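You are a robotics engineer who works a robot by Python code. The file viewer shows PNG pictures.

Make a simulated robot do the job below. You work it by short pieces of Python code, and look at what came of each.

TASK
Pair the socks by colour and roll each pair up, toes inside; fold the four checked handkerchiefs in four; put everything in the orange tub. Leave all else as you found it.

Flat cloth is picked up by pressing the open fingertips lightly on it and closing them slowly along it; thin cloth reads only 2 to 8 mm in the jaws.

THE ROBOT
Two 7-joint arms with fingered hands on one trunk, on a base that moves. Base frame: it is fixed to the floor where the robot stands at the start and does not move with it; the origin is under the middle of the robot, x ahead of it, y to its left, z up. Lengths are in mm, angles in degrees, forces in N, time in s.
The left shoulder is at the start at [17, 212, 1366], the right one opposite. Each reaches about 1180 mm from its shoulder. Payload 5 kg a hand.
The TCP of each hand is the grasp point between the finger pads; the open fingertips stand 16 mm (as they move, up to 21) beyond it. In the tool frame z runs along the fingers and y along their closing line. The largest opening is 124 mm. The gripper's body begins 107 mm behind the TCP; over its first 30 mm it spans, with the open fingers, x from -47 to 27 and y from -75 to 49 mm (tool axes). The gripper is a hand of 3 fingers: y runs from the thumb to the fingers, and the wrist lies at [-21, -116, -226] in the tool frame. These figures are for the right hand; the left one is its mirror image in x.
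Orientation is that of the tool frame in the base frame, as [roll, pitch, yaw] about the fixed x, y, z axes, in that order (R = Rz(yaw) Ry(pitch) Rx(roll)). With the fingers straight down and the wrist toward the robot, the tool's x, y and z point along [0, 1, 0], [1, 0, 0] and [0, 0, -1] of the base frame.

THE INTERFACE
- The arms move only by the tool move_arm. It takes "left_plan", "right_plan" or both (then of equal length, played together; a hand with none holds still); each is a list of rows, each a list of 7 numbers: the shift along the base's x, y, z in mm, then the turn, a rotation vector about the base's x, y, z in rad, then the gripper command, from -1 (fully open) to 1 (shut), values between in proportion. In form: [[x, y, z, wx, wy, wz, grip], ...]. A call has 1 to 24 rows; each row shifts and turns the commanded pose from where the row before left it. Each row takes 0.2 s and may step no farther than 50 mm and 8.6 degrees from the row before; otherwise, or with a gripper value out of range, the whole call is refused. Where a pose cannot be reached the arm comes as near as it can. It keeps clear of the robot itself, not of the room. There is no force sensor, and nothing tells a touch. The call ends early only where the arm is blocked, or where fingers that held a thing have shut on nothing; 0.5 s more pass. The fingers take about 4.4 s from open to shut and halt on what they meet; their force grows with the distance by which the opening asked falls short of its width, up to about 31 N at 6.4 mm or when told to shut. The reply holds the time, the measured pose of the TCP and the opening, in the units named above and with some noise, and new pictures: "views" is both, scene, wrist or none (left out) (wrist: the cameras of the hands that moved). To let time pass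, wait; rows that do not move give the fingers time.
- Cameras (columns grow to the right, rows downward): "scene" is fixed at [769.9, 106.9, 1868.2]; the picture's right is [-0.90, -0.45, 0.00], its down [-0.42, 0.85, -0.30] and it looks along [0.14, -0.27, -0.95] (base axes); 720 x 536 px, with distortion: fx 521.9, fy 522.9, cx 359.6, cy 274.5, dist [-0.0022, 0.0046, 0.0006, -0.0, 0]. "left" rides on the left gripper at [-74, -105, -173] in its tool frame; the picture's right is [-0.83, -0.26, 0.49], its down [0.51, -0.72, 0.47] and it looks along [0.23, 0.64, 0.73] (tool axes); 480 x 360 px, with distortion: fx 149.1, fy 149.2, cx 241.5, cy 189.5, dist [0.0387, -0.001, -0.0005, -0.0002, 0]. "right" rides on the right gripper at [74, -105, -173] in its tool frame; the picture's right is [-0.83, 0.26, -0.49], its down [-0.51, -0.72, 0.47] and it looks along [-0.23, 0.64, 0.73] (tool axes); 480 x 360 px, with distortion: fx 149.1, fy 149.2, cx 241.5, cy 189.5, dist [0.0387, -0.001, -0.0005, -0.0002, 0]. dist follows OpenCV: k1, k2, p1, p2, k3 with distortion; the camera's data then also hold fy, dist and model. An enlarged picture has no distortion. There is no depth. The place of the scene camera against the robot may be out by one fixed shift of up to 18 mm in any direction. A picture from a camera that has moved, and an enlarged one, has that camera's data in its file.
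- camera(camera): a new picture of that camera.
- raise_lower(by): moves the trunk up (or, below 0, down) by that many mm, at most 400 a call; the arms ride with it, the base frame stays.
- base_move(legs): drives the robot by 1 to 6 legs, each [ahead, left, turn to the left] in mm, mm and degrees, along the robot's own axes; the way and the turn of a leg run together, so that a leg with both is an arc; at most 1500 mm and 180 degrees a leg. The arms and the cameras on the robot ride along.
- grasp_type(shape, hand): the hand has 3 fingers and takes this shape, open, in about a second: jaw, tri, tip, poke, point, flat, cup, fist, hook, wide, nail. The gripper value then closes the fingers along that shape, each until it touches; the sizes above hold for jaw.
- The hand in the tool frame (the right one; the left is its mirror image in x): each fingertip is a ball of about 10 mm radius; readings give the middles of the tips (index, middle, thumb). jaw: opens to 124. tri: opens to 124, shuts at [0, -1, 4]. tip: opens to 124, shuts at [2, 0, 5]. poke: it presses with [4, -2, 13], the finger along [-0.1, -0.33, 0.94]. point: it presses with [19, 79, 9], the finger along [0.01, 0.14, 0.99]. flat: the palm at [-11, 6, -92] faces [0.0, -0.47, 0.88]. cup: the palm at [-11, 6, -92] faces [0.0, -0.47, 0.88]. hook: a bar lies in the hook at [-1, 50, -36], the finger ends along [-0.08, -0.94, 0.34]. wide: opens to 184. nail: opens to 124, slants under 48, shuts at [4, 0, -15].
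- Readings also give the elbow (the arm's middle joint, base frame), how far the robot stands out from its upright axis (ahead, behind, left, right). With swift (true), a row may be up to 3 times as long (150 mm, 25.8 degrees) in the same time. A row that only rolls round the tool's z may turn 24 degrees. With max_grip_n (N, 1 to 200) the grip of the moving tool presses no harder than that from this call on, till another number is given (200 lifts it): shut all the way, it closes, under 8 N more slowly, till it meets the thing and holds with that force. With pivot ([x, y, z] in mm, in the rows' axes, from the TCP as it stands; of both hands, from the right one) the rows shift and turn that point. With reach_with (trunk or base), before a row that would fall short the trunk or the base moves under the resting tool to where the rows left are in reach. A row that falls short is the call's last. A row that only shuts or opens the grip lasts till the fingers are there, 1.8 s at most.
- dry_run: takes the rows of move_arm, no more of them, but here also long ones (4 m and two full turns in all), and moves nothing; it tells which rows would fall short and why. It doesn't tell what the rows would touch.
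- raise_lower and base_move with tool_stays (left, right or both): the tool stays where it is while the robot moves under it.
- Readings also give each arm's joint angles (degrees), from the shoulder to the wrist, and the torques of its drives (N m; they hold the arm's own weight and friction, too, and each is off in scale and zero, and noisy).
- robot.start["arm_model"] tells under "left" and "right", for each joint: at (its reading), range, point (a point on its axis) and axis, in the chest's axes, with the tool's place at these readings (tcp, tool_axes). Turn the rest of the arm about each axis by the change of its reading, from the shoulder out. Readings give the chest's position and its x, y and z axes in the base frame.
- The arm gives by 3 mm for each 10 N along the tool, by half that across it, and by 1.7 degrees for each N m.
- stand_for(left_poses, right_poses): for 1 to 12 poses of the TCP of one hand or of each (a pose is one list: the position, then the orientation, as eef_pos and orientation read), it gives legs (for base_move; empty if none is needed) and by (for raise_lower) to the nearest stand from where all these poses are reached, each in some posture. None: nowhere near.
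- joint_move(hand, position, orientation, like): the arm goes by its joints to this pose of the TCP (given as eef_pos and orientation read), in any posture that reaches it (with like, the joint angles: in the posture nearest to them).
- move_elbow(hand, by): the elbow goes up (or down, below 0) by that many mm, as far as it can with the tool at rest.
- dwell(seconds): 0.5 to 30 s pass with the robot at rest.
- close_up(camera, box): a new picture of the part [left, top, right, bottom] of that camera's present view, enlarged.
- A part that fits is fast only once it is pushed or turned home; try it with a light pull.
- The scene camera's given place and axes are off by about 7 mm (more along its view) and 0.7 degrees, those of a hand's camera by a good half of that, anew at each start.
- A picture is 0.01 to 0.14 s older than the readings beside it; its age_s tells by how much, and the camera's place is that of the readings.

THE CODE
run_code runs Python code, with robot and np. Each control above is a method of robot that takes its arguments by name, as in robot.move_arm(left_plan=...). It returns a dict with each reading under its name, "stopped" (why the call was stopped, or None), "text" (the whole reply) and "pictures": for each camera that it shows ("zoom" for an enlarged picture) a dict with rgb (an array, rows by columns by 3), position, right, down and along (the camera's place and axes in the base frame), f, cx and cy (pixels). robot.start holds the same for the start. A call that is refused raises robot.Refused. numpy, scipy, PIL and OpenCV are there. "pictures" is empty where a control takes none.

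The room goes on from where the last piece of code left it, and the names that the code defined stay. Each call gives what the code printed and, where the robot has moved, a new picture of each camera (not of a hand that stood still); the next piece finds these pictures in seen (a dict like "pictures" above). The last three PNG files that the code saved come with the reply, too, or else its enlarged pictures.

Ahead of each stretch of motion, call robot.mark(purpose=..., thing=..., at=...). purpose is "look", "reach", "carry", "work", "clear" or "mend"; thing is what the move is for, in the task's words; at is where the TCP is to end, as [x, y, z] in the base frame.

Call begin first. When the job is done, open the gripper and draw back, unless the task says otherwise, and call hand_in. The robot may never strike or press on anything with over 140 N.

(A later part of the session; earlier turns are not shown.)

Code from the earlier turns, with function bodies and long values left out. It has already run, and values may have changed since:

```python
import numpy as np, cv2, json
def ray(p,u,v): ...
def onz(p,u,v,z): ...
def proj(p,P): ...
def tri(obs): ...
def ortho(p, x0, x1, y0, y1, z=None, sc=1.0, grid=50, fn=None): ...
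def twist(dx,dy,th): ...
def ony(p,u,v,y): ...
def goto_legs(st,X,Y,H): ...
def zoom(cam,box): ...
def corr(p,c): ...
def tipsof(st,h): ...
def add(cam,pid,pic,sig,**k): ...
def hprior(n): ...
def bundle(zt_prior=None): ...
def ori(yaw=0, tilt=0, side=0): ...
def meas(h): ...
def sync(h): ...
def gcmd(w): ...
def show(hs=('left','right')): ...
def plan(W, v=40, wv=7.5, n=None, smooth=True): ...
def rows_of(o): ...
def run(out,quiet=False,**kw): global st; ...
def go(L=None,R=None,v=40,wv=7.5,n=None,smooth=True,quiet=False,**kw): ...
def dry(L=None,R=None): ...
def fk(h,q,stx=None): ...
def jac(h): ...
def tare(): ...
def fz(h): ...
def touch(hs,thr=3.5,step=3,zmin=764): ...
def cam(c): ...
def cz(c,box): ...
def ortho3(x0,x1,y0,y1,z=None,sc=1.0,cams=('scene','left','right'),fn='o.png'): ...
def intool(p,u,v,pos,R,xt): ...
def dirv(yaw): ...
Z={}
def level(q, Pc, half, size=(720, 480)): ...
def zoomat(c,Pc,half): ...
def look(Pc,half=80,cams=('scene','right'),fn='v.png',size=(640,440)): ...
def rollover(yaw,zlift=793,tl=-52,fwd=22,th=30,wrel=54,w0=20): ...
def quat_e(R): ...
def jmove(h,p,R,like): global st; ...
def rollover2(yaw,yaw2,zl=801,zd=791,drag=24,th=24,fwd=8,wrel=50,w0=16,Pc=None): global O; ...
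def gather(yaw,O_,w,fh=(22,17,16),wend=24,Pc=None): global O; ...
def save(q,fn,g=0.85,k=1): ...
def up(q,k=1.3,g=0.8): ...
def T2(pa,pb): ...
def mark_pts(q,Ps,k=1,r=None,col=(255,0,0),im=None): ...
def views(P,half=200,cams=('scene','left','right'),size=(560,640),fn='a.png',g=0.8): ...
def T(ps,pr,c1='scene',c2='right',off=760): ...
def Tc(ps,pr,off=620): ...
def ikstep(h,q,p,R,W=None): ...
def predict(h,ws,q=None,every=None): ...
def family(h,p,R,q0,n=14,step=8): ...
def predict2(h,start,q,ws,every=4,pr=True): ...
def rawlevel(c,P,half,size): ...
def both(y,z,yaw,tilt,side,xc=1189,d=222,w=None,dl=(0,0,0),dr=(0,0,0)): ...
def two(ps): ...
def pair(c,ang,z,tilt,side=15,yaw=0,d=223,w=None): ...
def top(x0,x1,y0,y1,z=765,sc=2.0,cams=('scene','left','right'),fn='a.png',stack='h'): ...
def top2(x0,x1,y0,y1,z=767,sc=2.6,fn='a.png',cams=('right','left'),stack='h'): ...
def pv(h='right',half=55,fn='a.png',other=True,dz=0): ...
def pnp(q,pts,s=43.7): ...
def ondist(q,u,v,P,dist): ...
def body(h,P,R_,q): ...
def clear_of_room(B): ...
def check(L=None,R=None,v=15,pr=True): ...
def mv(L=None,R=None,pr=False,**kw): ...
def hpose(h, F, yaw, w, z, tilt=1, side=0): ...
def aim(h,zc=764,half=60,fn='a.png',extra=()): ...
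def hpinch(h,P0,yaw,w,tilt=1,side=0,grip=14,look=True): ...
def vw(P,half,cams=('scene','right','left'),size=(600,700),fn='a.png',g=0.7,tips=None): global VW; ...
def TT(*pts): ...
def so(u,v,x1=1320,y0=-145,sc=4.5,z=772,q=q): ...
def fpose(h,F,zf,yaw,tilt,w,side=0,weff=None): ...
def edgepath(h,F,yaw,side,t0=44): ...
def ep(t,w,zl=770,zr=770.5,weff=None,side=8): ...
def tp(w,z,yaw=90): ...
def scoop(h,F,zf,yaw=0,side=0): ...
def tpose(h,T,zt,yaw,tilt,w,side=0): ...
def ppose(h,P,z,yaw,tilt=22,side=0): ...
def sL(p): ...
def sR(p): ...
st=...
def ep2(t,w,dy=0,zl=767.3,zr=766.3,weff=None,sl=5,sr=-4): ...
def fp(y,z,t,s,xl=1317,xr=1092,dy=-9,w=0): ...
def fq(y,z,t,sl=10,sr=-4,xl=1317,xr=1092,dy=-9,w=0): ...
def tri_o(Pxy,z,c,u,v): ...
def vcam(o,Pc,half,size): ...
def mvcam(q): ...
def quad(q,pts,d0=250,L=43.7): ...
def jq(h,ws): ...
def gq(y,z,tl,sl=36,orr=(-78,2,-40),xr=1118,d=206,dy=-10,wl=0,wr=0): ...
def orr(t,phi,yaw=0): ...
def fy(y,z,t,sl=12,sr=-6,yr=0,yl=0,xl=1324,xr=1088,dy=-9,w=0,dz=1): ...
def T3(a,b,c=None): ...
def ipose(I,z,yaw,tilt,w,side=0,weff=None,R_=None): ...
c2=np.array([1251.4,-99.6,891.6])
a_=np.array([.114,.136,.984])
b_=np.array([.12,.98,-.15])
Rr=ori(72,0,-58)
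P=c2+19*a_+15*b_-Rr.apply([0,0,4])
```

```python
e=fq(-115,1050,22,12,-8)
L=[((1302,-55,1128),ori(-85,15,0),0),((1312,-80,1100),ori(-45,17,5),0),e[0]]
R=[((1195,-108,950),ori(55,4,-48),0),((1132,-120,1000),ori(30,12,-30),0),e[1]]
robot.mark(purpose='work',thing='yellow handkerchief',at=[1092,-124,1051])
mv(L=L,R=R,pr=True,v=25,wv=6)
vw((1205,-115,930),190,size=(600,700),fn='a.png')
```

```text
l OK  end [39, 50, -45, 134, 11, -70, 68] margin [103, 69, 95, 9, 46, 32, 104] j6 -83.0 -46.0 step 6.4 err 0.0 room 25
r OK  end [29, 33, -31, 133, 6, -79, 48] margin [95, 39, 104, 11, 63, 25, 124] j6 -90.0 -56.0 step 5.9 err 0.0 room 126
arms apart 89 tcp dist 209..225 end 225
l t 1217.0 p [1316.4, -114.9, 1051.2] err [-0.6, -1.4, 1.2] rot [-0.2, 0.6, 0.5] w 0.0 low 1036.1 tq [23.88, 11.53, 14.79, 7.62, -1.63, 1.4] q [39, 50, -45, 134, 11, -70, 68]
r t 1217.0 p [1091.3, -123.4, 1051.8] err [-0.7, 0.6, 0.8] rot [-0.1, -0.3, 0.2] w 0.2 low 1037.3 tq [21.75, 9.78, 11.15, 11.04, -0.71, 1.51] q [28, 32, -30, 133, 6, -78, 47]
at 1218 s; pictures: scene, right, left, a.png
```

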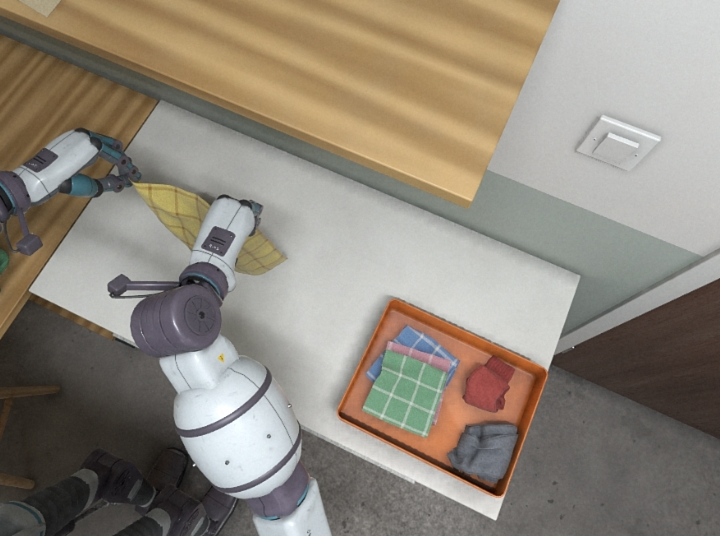

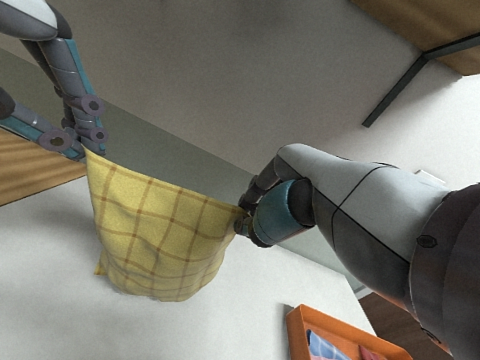

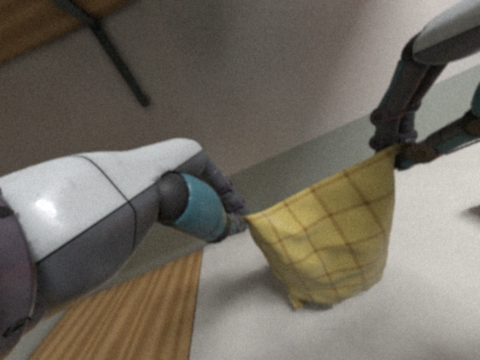

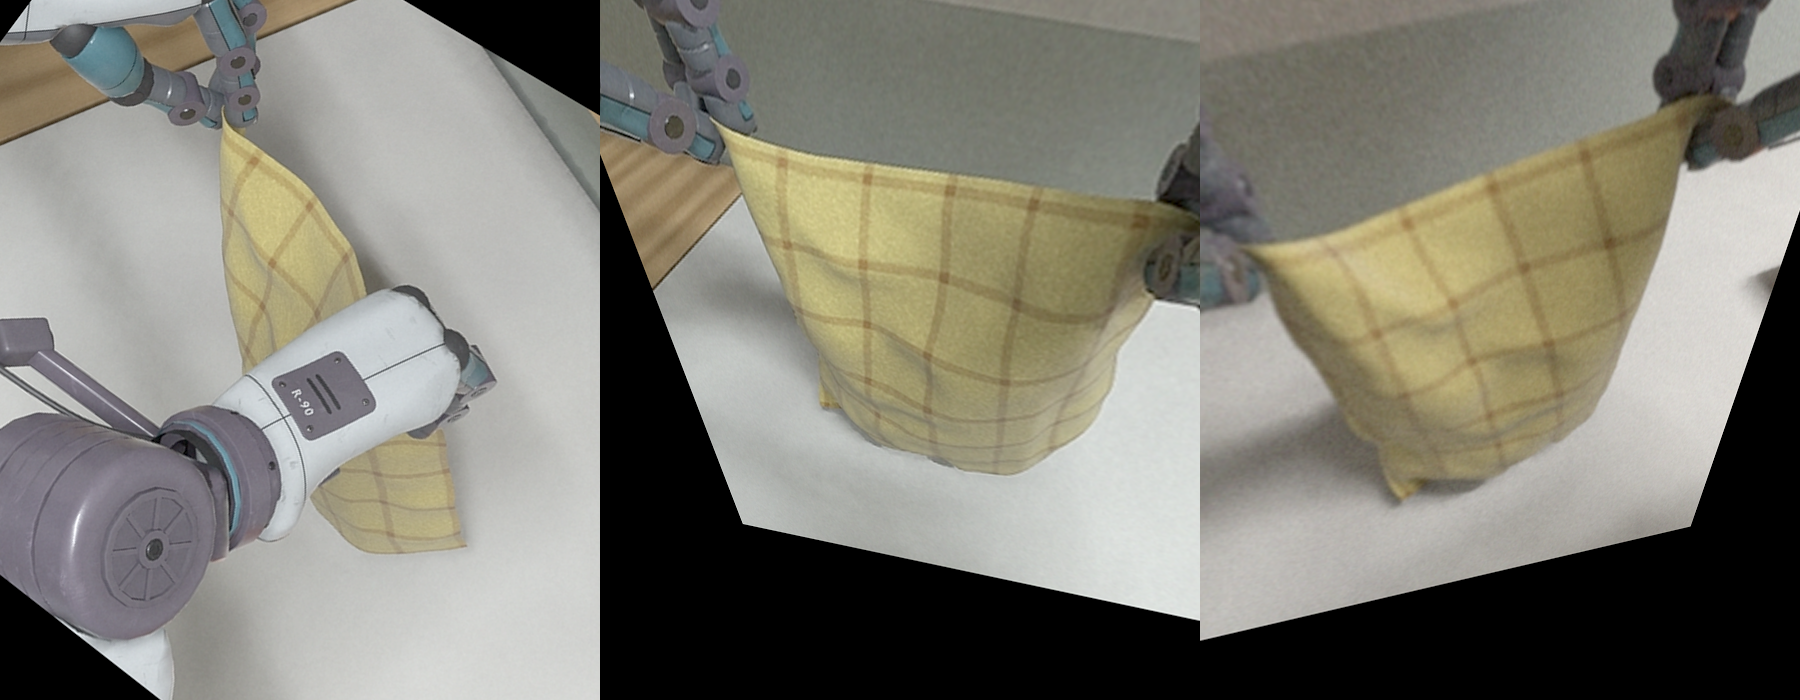

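```python
vw((1205,-125,1020),140,cams=('right','left'),size=(900,600),fn='a.png')
vw((1205,-115,800),170,size=(600,500),fn='b.png')
vw((1205,-125,1020),140,cams=('right','left'),size=(900,600),fn='a.png')
```

```text
at 1218 s; pictures: b.png, a.png
```

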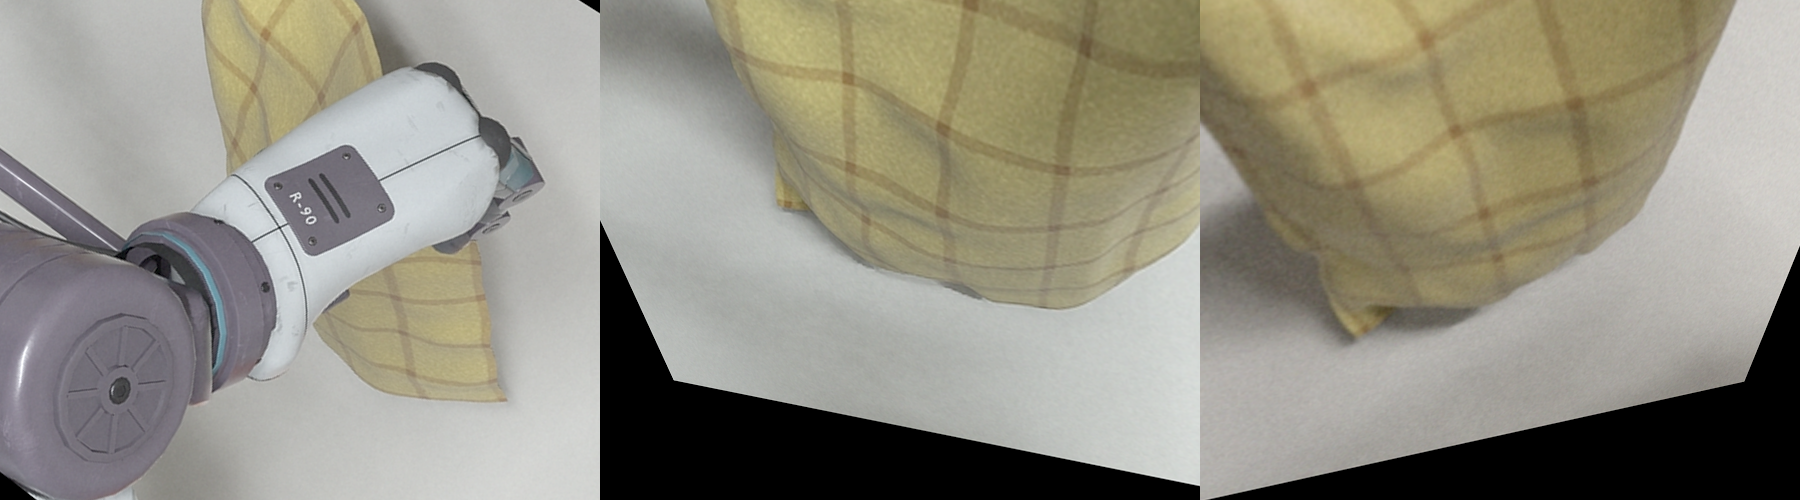

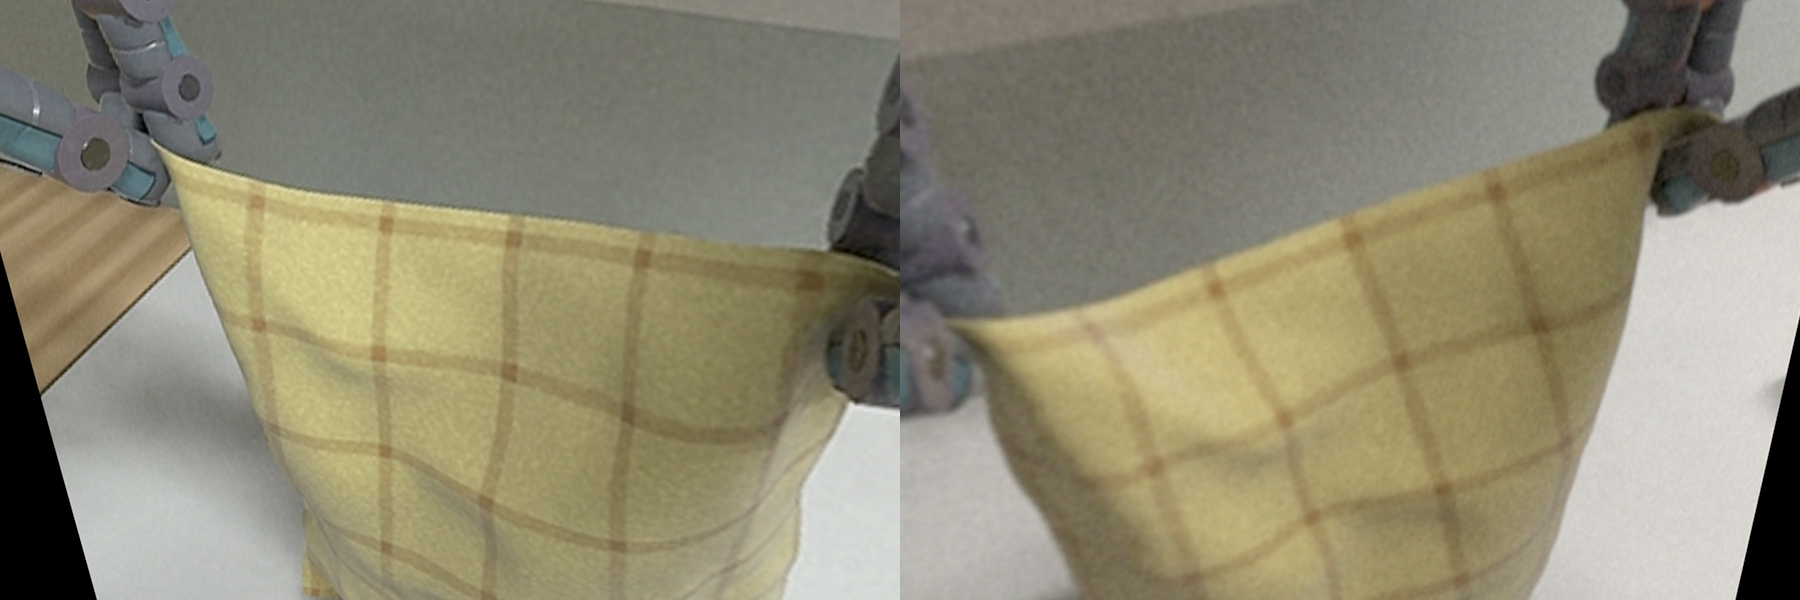

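```python
pr_=[((256,202),(1093,334)),((386,224),(1216,288)),((514,238),(1353,238)),((643,258),(1494,191)),((810,280),(1645,140))]
Q=np.array([TT(*p)[0] for p in pr_]); print(Q,[TT(*p)[1] for p in pr_]); print(np.linalg.norm(np.diff(Q,axis=0),axis=1))
tl=tipsof(st,'left'); tr=tipsof(st,'right'); print(tl.round(),tr.round())
pl=(tl[0]+tl[2])/2; prr=(tr[0]+tr[2])/2
print(np.linalg.norm(Q[0]-pl),np.linalg.norm(Q[-1]-prr),np.linalg.norm(pl-prr))
```

```text
[[1281.1 -135.5 1027.6]
 [1240.8 -152.9 1018. ]
 [1193.5 -150.7 1026.3]
 [1151.1 -134.6 1043. ]
 [1111.6 -116.1 1062.1]] [[2.5, 2.5], [2.1, 2.1], [2.4, 2.4], [2.0, 2.0], [1.9, 1.9]]
[44.93339515 48.07306938 48.33073556 47.61627873]
[[1307. -123. 1051.]
 [1330. -122. 1047.]
 [1317. -111. 1046.]] [[1100. -134. 1053.]
 [1077. -129. 1048.]
 [1094. -118. 1047.]]
41.65270584124736 21.161844849383385 215.20934552571092
at 1218 s; pictures: none, as the robot has not moved
```

```python
k=dict(xl=1326,xr=1087)
W=two([fy(-55,985,26,yr=-18,**k),fy(20,908,32,yr=-18,**k),fy(95,850,38,yr=-12,**k),fy(158,828,42,yr=-6,**k)])
robot.mark(purpose='work',thing='yellow handkerchief',at=[1087,149,829])
mv(**W,pr=True,v=25,wv=6)
top2(1030,1390,-130,170,z=765,sc=2.4,cams=('right','left'))
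vw((1205,20,780),190,size=(600,600),fn='b.png')
```

```text
l OK  end [-12, 52, -52, 129, -80, -54, 112] margin [54, 73, 95, 6, 84, 45, 60] j6 -70.0 -52.0 step 4.0 err 0.0 room 134
r OK  end [-13, 42, -52, 129, -78, -63, 98] margin [53, 49, 95, 8, 86, 29, 74] j6 -86.0 -63.0 step 5.5 err 0.0 room 131
arms apart 50 tcp dist 225..239 end 239
l t 1221.8 p [1325.1, 157.9, 828.8] err [-0.9, -1.6, 0.8] rot [0.2, 0.9, -0.2] w 0.0 low 811.5 tq [1.81, 14.57, 3.4, 15.08, -1.6, -0.37] q [-12, 53, -53, 129, -80, -54, 112]
r t 1221.8 p [1086.4, 148.7, 828.8] err [-0.6, -0.3, -0.2] rot [-0.3, -0.2, 0.3] w 0.2 low 812.5 tq [-2.51, 11.49, 3.71, 16.04, -1.34, 0.02] q [-13, 42, -52, 129, -78, -62, 98]
at 1222 s; pictures: scene, right, left, a.png, b.png
```

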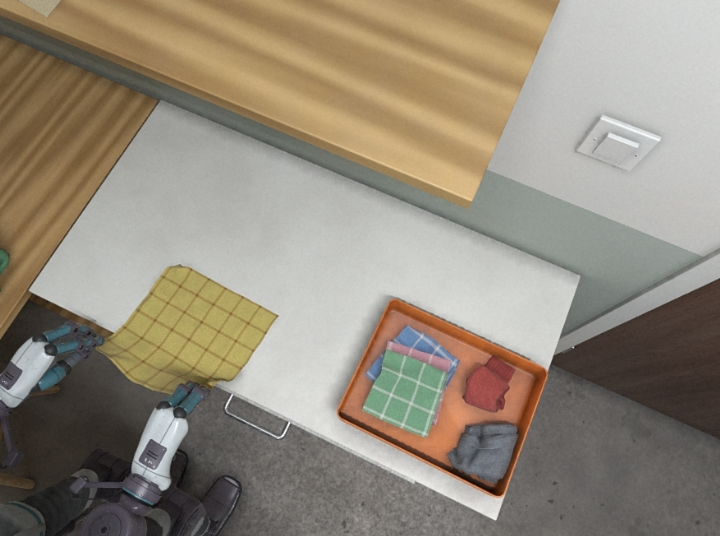

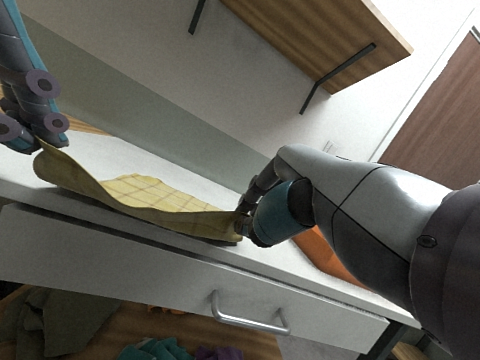

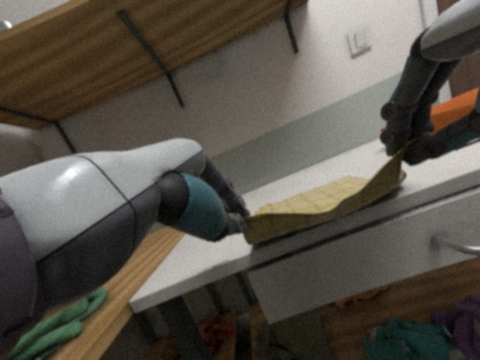

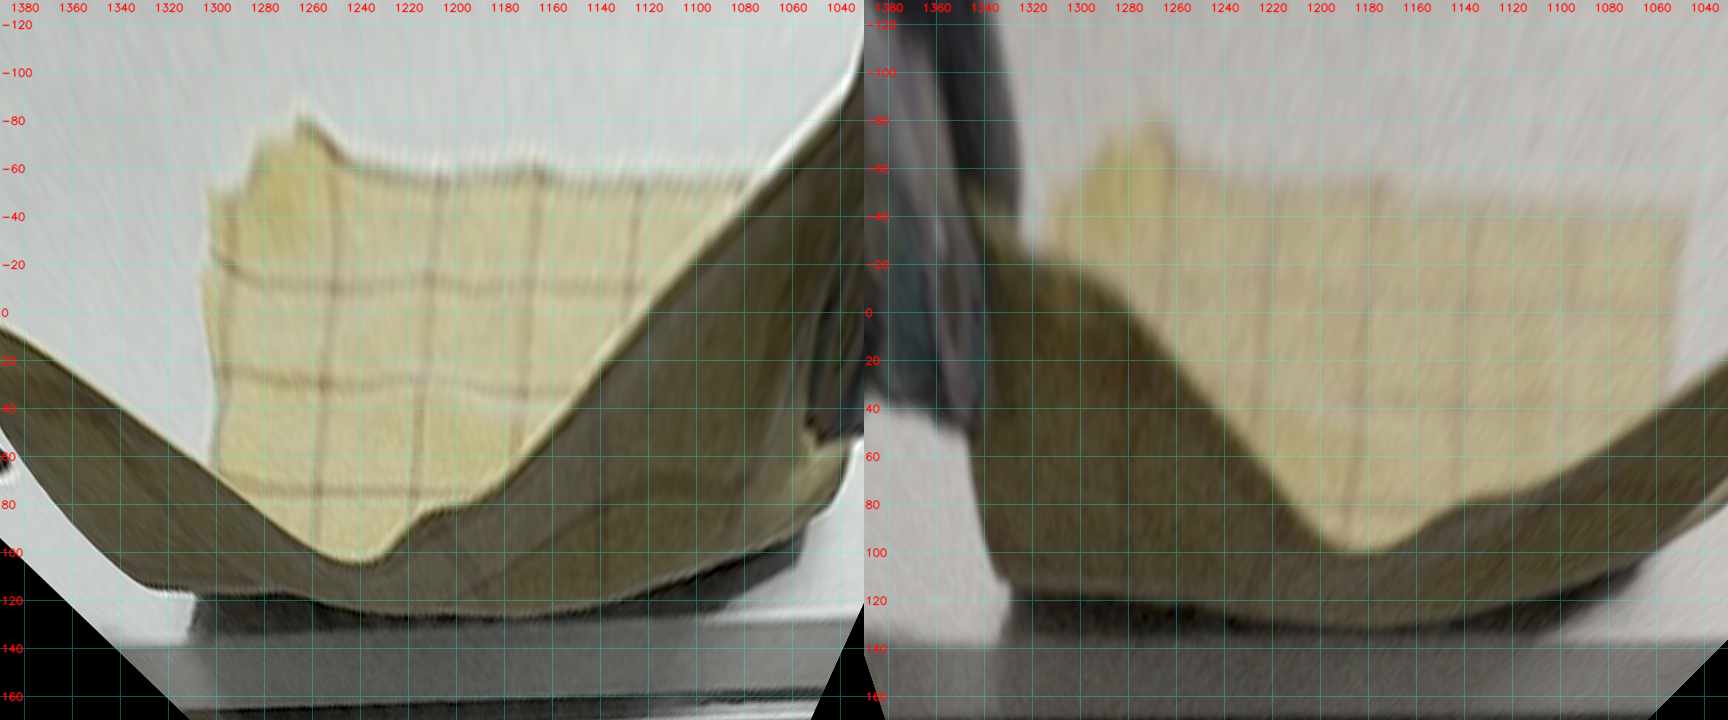

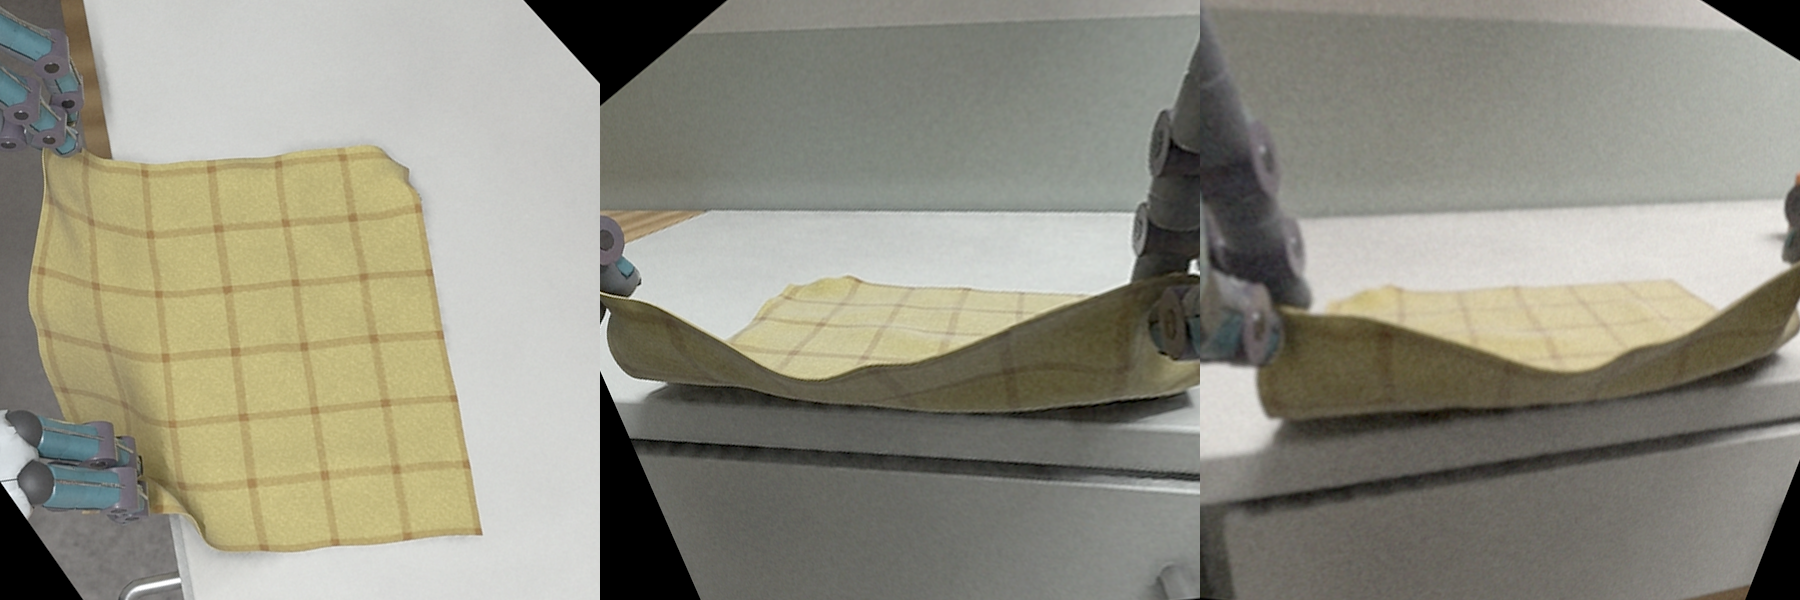

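```python
top2(1030,1370,-110,190,z=764,sc=2.8,cams=('scene',))
vw((1300,-45,768),45,size=(600,500),fn='b.png')
```

```text
at 1222 s; pictures: a.png, b.png
```

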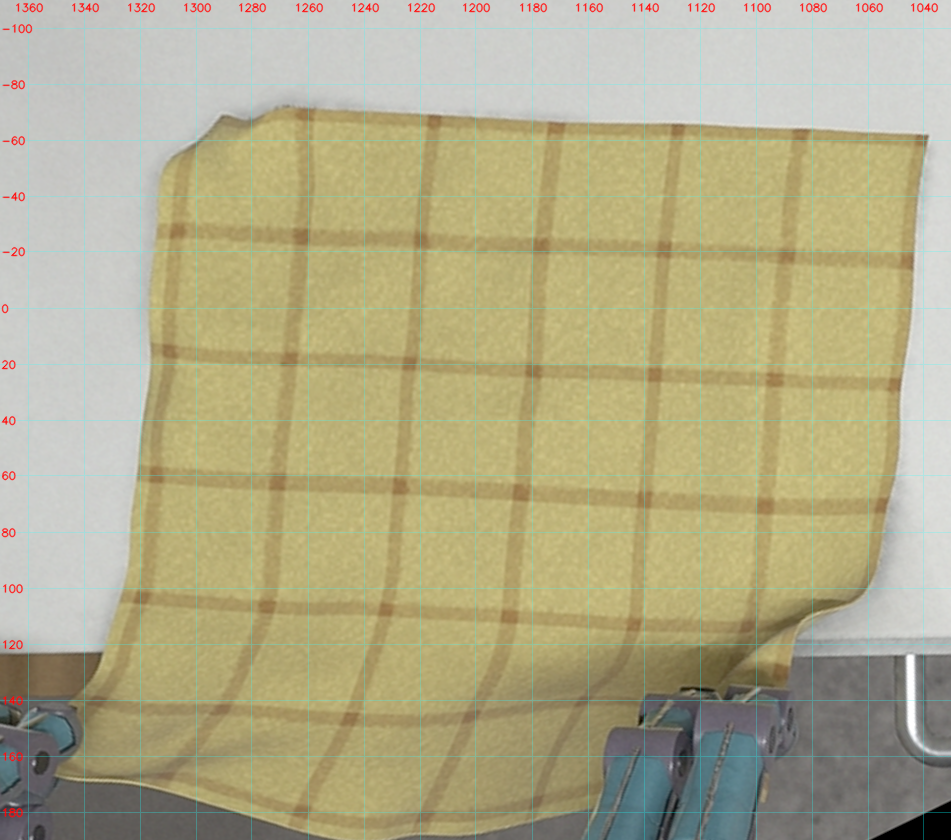

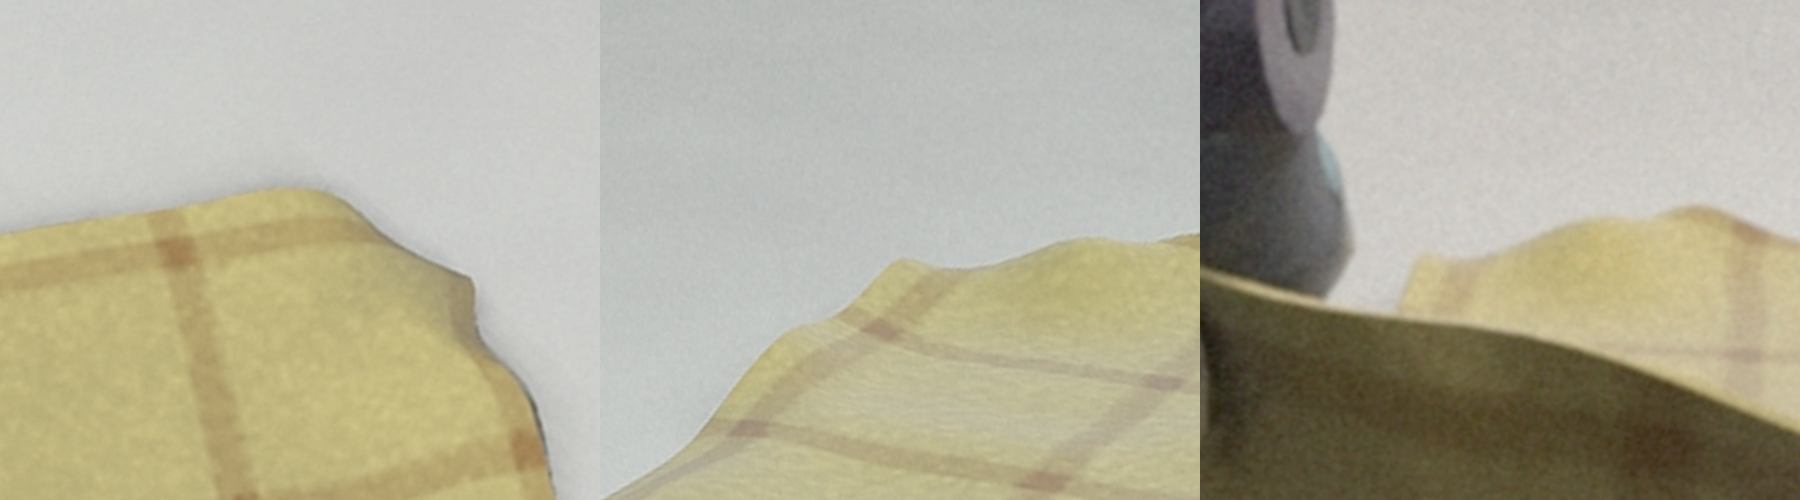

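```python
W=two([fy(112,845,18,xl=1322,xr=1080,dy=-7),fy(62,850,-2,xl=1314,xr=1070,dy=-4),fy(6,830,-16,xl=1306,xr=1061,dy=0),fy(-36,794,-24,xl=1300,xr=1054,dy=3)])
robot.mark(purpose='work',thing='yellow handkerchief, first fold',at=[1054,-50,792])
mv(**W,pr=True,v=20,wv=6)
top2(1010,1350,-110,130,z=768,sc=2.5,cams=('right','left'))
top2(1010,1350,-110,130,z=768,sc=2.8,cams=('scene',),fn='b.png')
```

```text
l OK  end [36, 40, -51, 111, 40, -78, 58] margin [54, 63, 94, 5, 84, 37, 60] j6 -78.0 -54.0 step 8.4 err 0.0001 room 77
r OK  end [30, 38, -42, 111, 36, -86, 49] margin [53, 61, 96, 5, 86, 29, 74] j6 -86.0 -61.0 step 7.8 err 0.0001 room 80
arms apart 78 tcp dist 239..246 end 246
l t 1226.2 p [1299.1, -36.6, 794.2] err [-0.9, -2.1, 0.2] rot [-0.2, 0.2, 0.3] w 0.0 low 775.0 tq [26.93, 10.08, 13.34, 9.18, -0.55, 0.9] q [36, 40, -51, 110, 41, -78, 58]
r t 1226.2 p [1053.4, -33.2, 795.0] err [-0.6, -0.2, 0.0] rot [-0.1, -0.2, 0.2] w 0.0 low 778.2 tq [23.93, 13.57, 12.92, 11.9, -0.02, 0.77] q [31, 38, -42, 111, 36, -85, 49]
at 1226 s; pictures: scene, right, left, a.png, b.png
```

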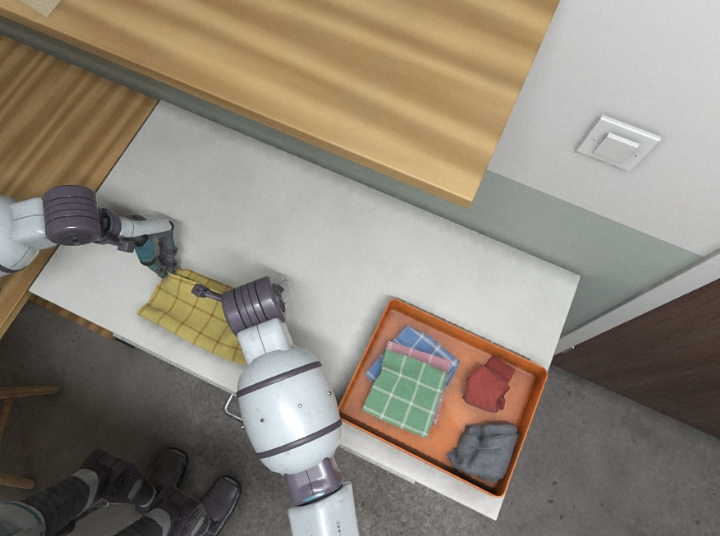

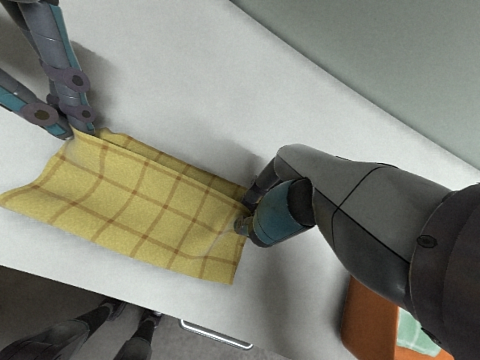

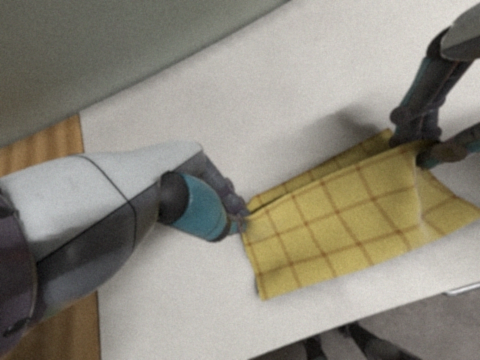

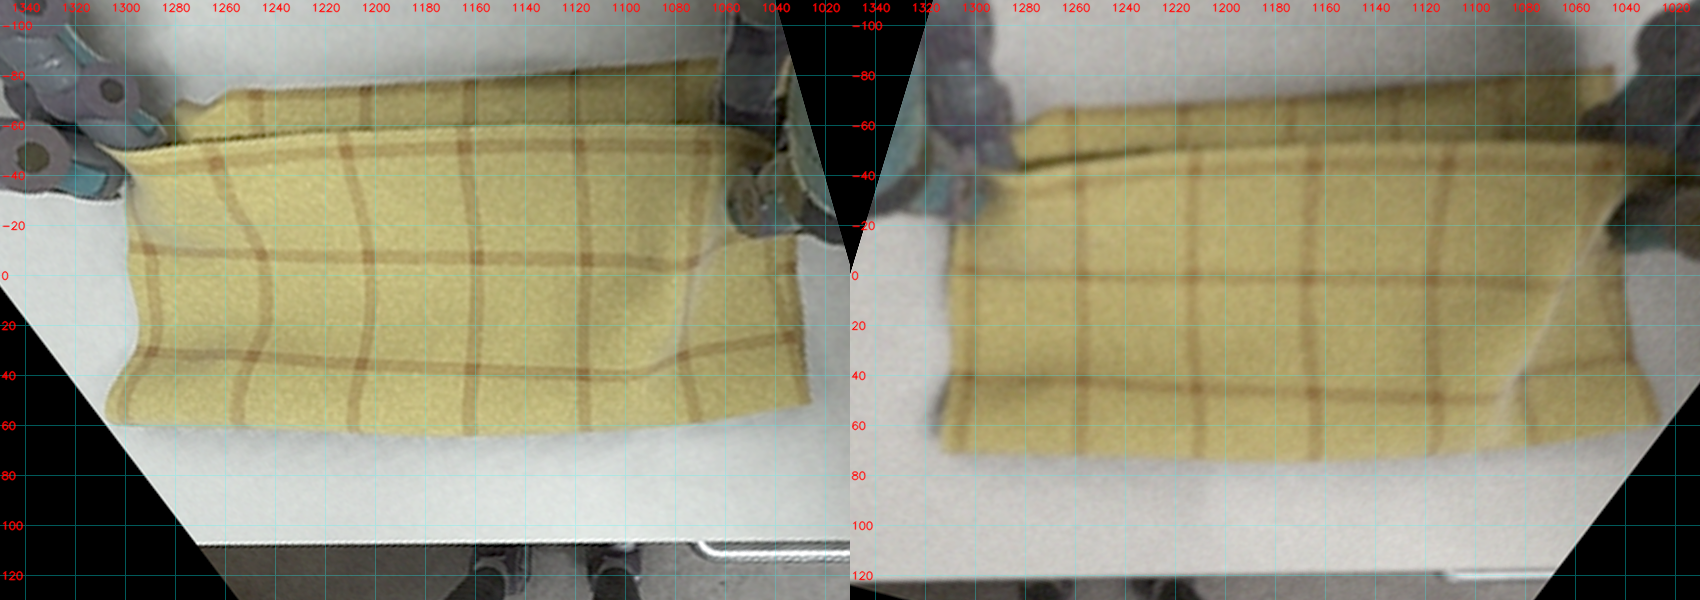

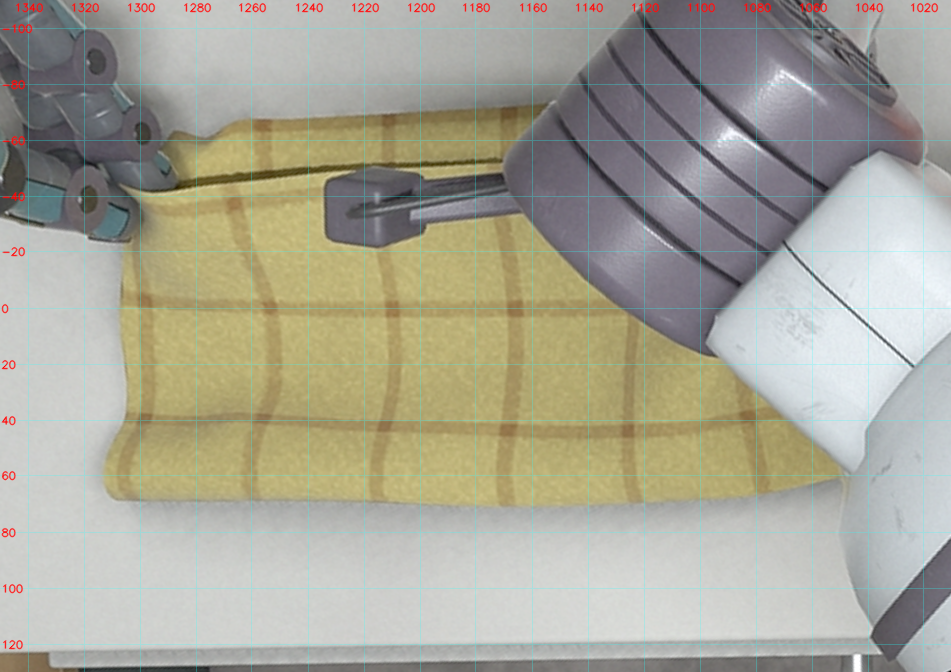

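```python
mv(**two([fy(-50,790,-24,xl=1299,xr=1055,dy=-8)]),v=8)
top2(1010,1350,-120,110,z=768,sc=2.5,cams=('right','left'))
```

```text
l t 1228.2 p [1298.8, -50.3, 790.5] err [-0.2, -1.8, 0.5] rot [-0.2, 0.2, 0.3] w 0.0 low 771.3 tq [27.83, 9.59, 14.17, 10.39, -0.32, 0.68] q [37, 39, -51, 108, 41, -78, 57]
r t 1228.2 p [1054.4, -58.1, 790.8] err [-0.6, -0.1, -0.2] rot [-0.1, -0.2, 0.2] w 0.0 low 774.0 tq [24.68, 13.05, 12.91, 11.71, 0.03, 0.64] q [33, 37, -42, 107, 37, -85, 47]
at 1228 s; pictures: scene, right, left, a.png
```

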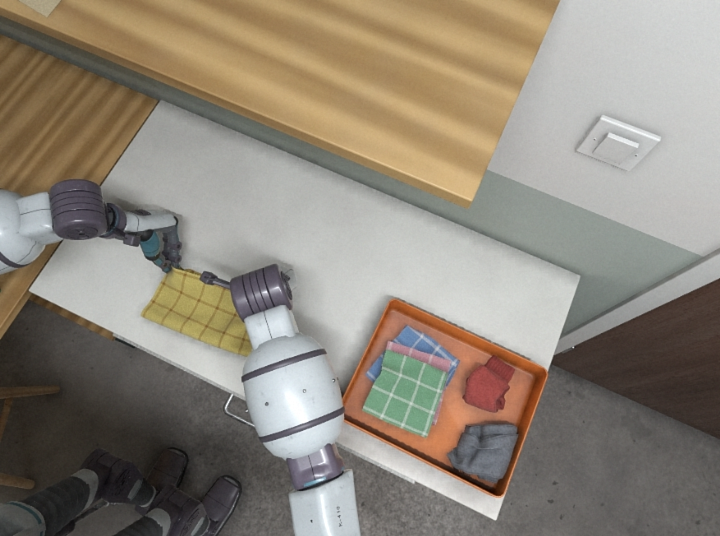

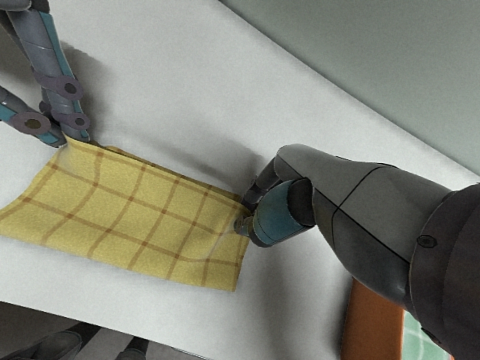

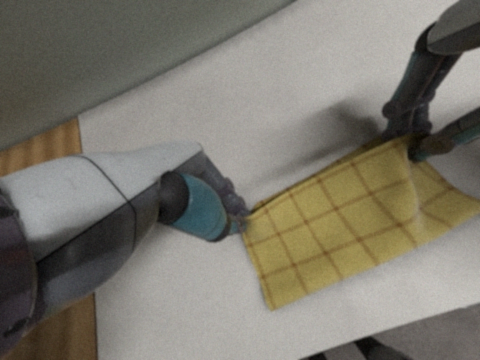

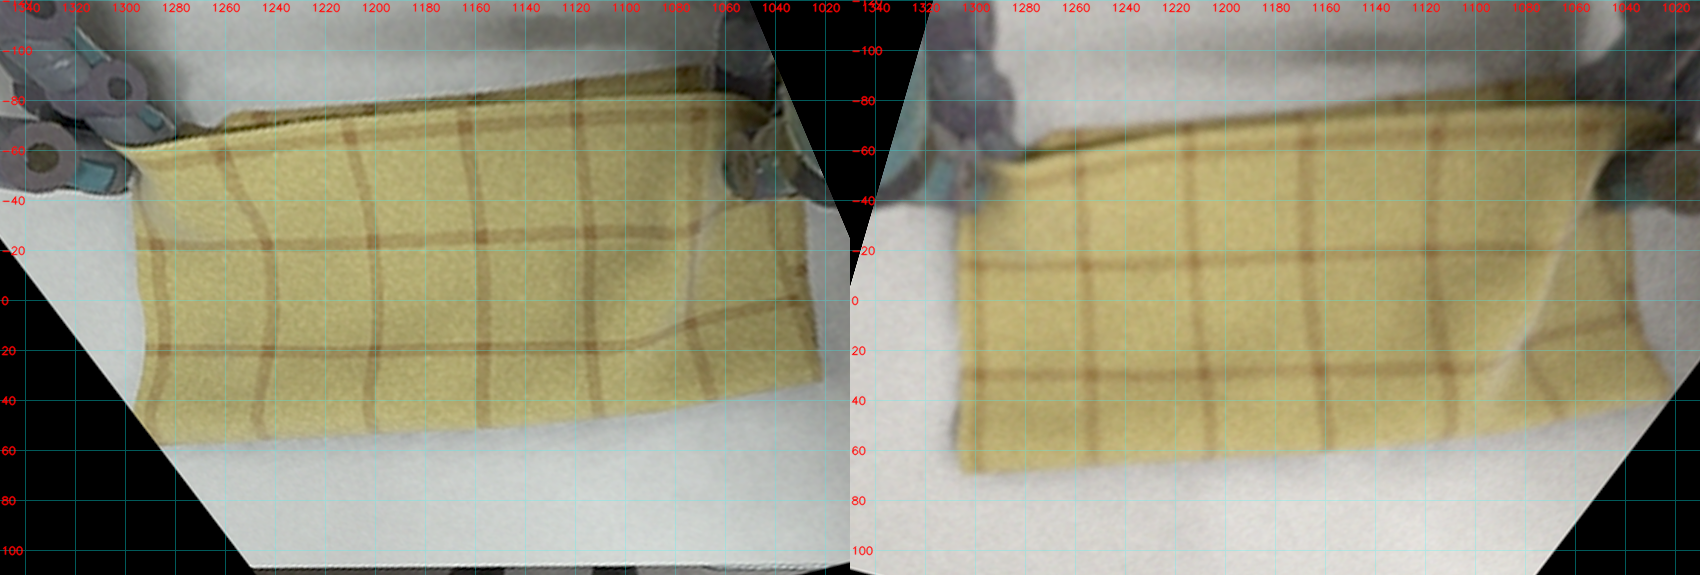

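```python
k=dict(xl=1299,xr=1055,dy=-12)
robot.mark(purpose='clear',thing='yellow handkerchief',at=[1055,-83,836])
mv(**two([fy(-61,796,-16,w=26,**k),fy(-71,835,-6,w=38,**k)]),n=[5,3],v=20)
top2(1000,1340,-130,100,z=768,sc=2.5,cams=('right','left'))
```

```text
l t 1230.7 p [1298.3, -70.6, 835.2] err [-0.7, -1.1, 0.2] rot [0.1, 0.3, 0.4] w 38.5 low 814.5 tq [26.04, 11.49, 14.14, 10.59, -0.85, 1.08] q [34, 43, -50, 117, 25, -70, 62]
r t 1230.7 p [1054.1, -82.5, 835.7] err [-0.9, 0.5, -0.3] rot [-0.1, -0.2, 0.0] w 36.9 low 816.1 tq [23.62, 13.27, 13.07, 12.47, -0.39, 0.88] q [29, 40, -41, 117, 23, -76, 52]
at 1231 s; pictures: scene, right, left, a.png
```

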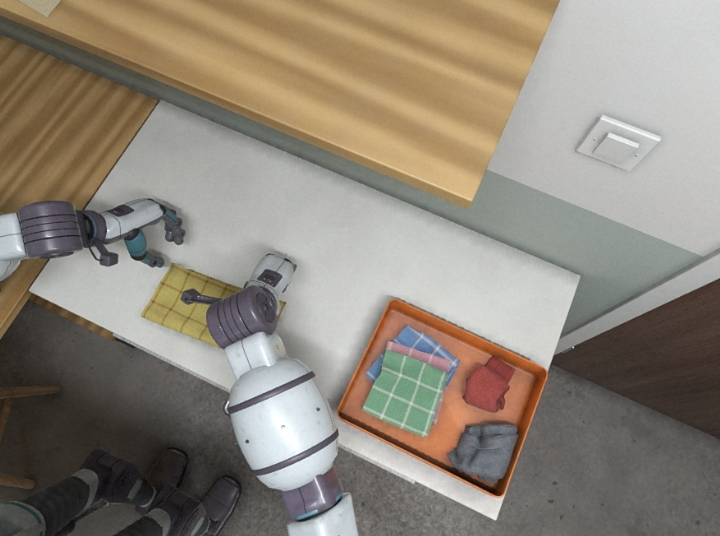

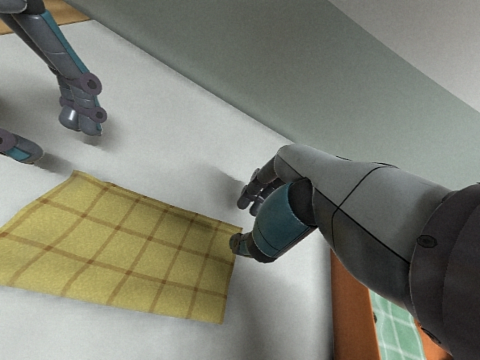

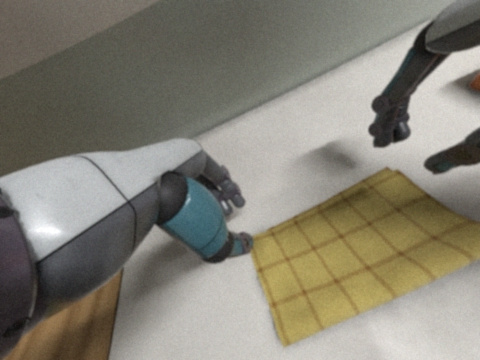

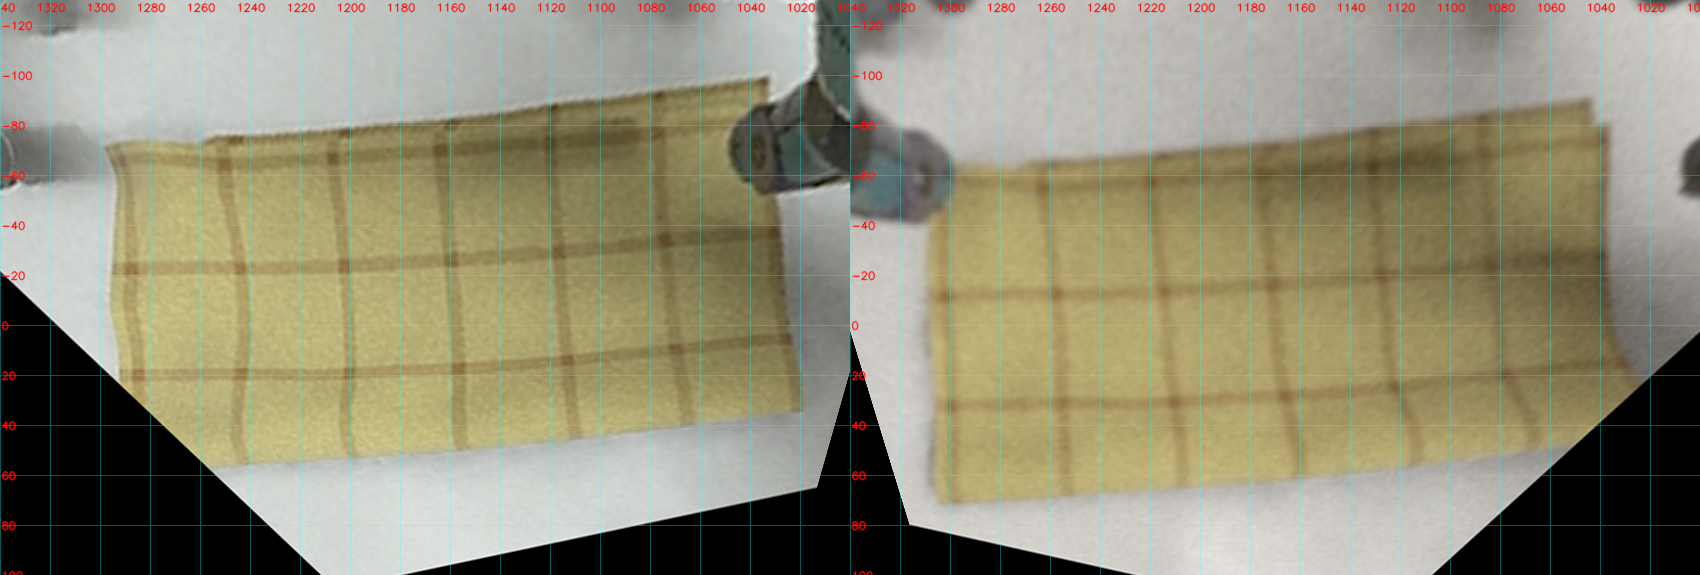

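```python
robot.mark(purpose='reach',thing='yellow handkerchief, folded strip',at=[1134,-18,774])
L=[((1380,-62,870),ori(-3,6,10),38),((1450,-50,890),ori(-5,14,10),38)]
R=[((1090,-52,838),ori(42,-2,-3),85),((1134,-18.5,795),ori(91,0.9,0),120)]
mv(L=L,R=R,pr=True,v=30,wv=7.5)
tare()
mv(R=[((1134,-18.5,775),None,120)],v=8)
print('fz',fz('right'),tipsof(st,'right').round(1))
vw((1150,-15,770),170,size=(600,450),fn='a.png')
```

```text
l OK  end [18, 67, -40, 127, 12, -43, 68] margin [84, 66, 97, 17, 139, 45, 104] j6 -70.0 -43.0 step 1.3 err 0.0 room 146
r OK  end [45, 44, -62, 105, 77, -57, -46] margin [95, 63, 85, 27, 87, 39, 120] j6 -76.0 -54.0 step 4.8 err 0.0 room 98
arms apart 102 tcp dist 244..331 end 331
l t 1233.9 p [1449.5, -51.8, 890.9] err [-0.5, -1.8, 0.9] rot [0.4, 0.3, 0.4] w 38.5 low 871.3 tq [17.83, 22.54, 16.06, 7.79, -0.98, 1.06] q [18, 66, -40, 127, 12, -43, 67]
r t 1233.9 p [1133.0, -17.4, 794.8] err [-1.0, 1.1, -0.2] rot [0.1, -0.1, -0.1] w 110.3 low 779.3 tq [27.23, 11.2, 15.4, 10.04, 1.08, 0.73] q [44, 43, -62, 105, 77, -57, -46]
r t 1235.0 p [1133.4, -18.0, 776.5] err [-0.6, 0.5, 1.5] rot [0.0, -0.1, -0.1] w 117.4 low 762.7 tq [24.51, 12.91, 12.54, 8.18, 0.55, 0.54] q [44, 43, -63, 104, 77, -56, -48]
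fz 5.7 [[1203.2   -9.2  774. ]
 [1204.3  -32.4  772.7]
 [1061.8  -18.2  772.8]]
at 1235 s; pictures: scene, right, left, a.png
```

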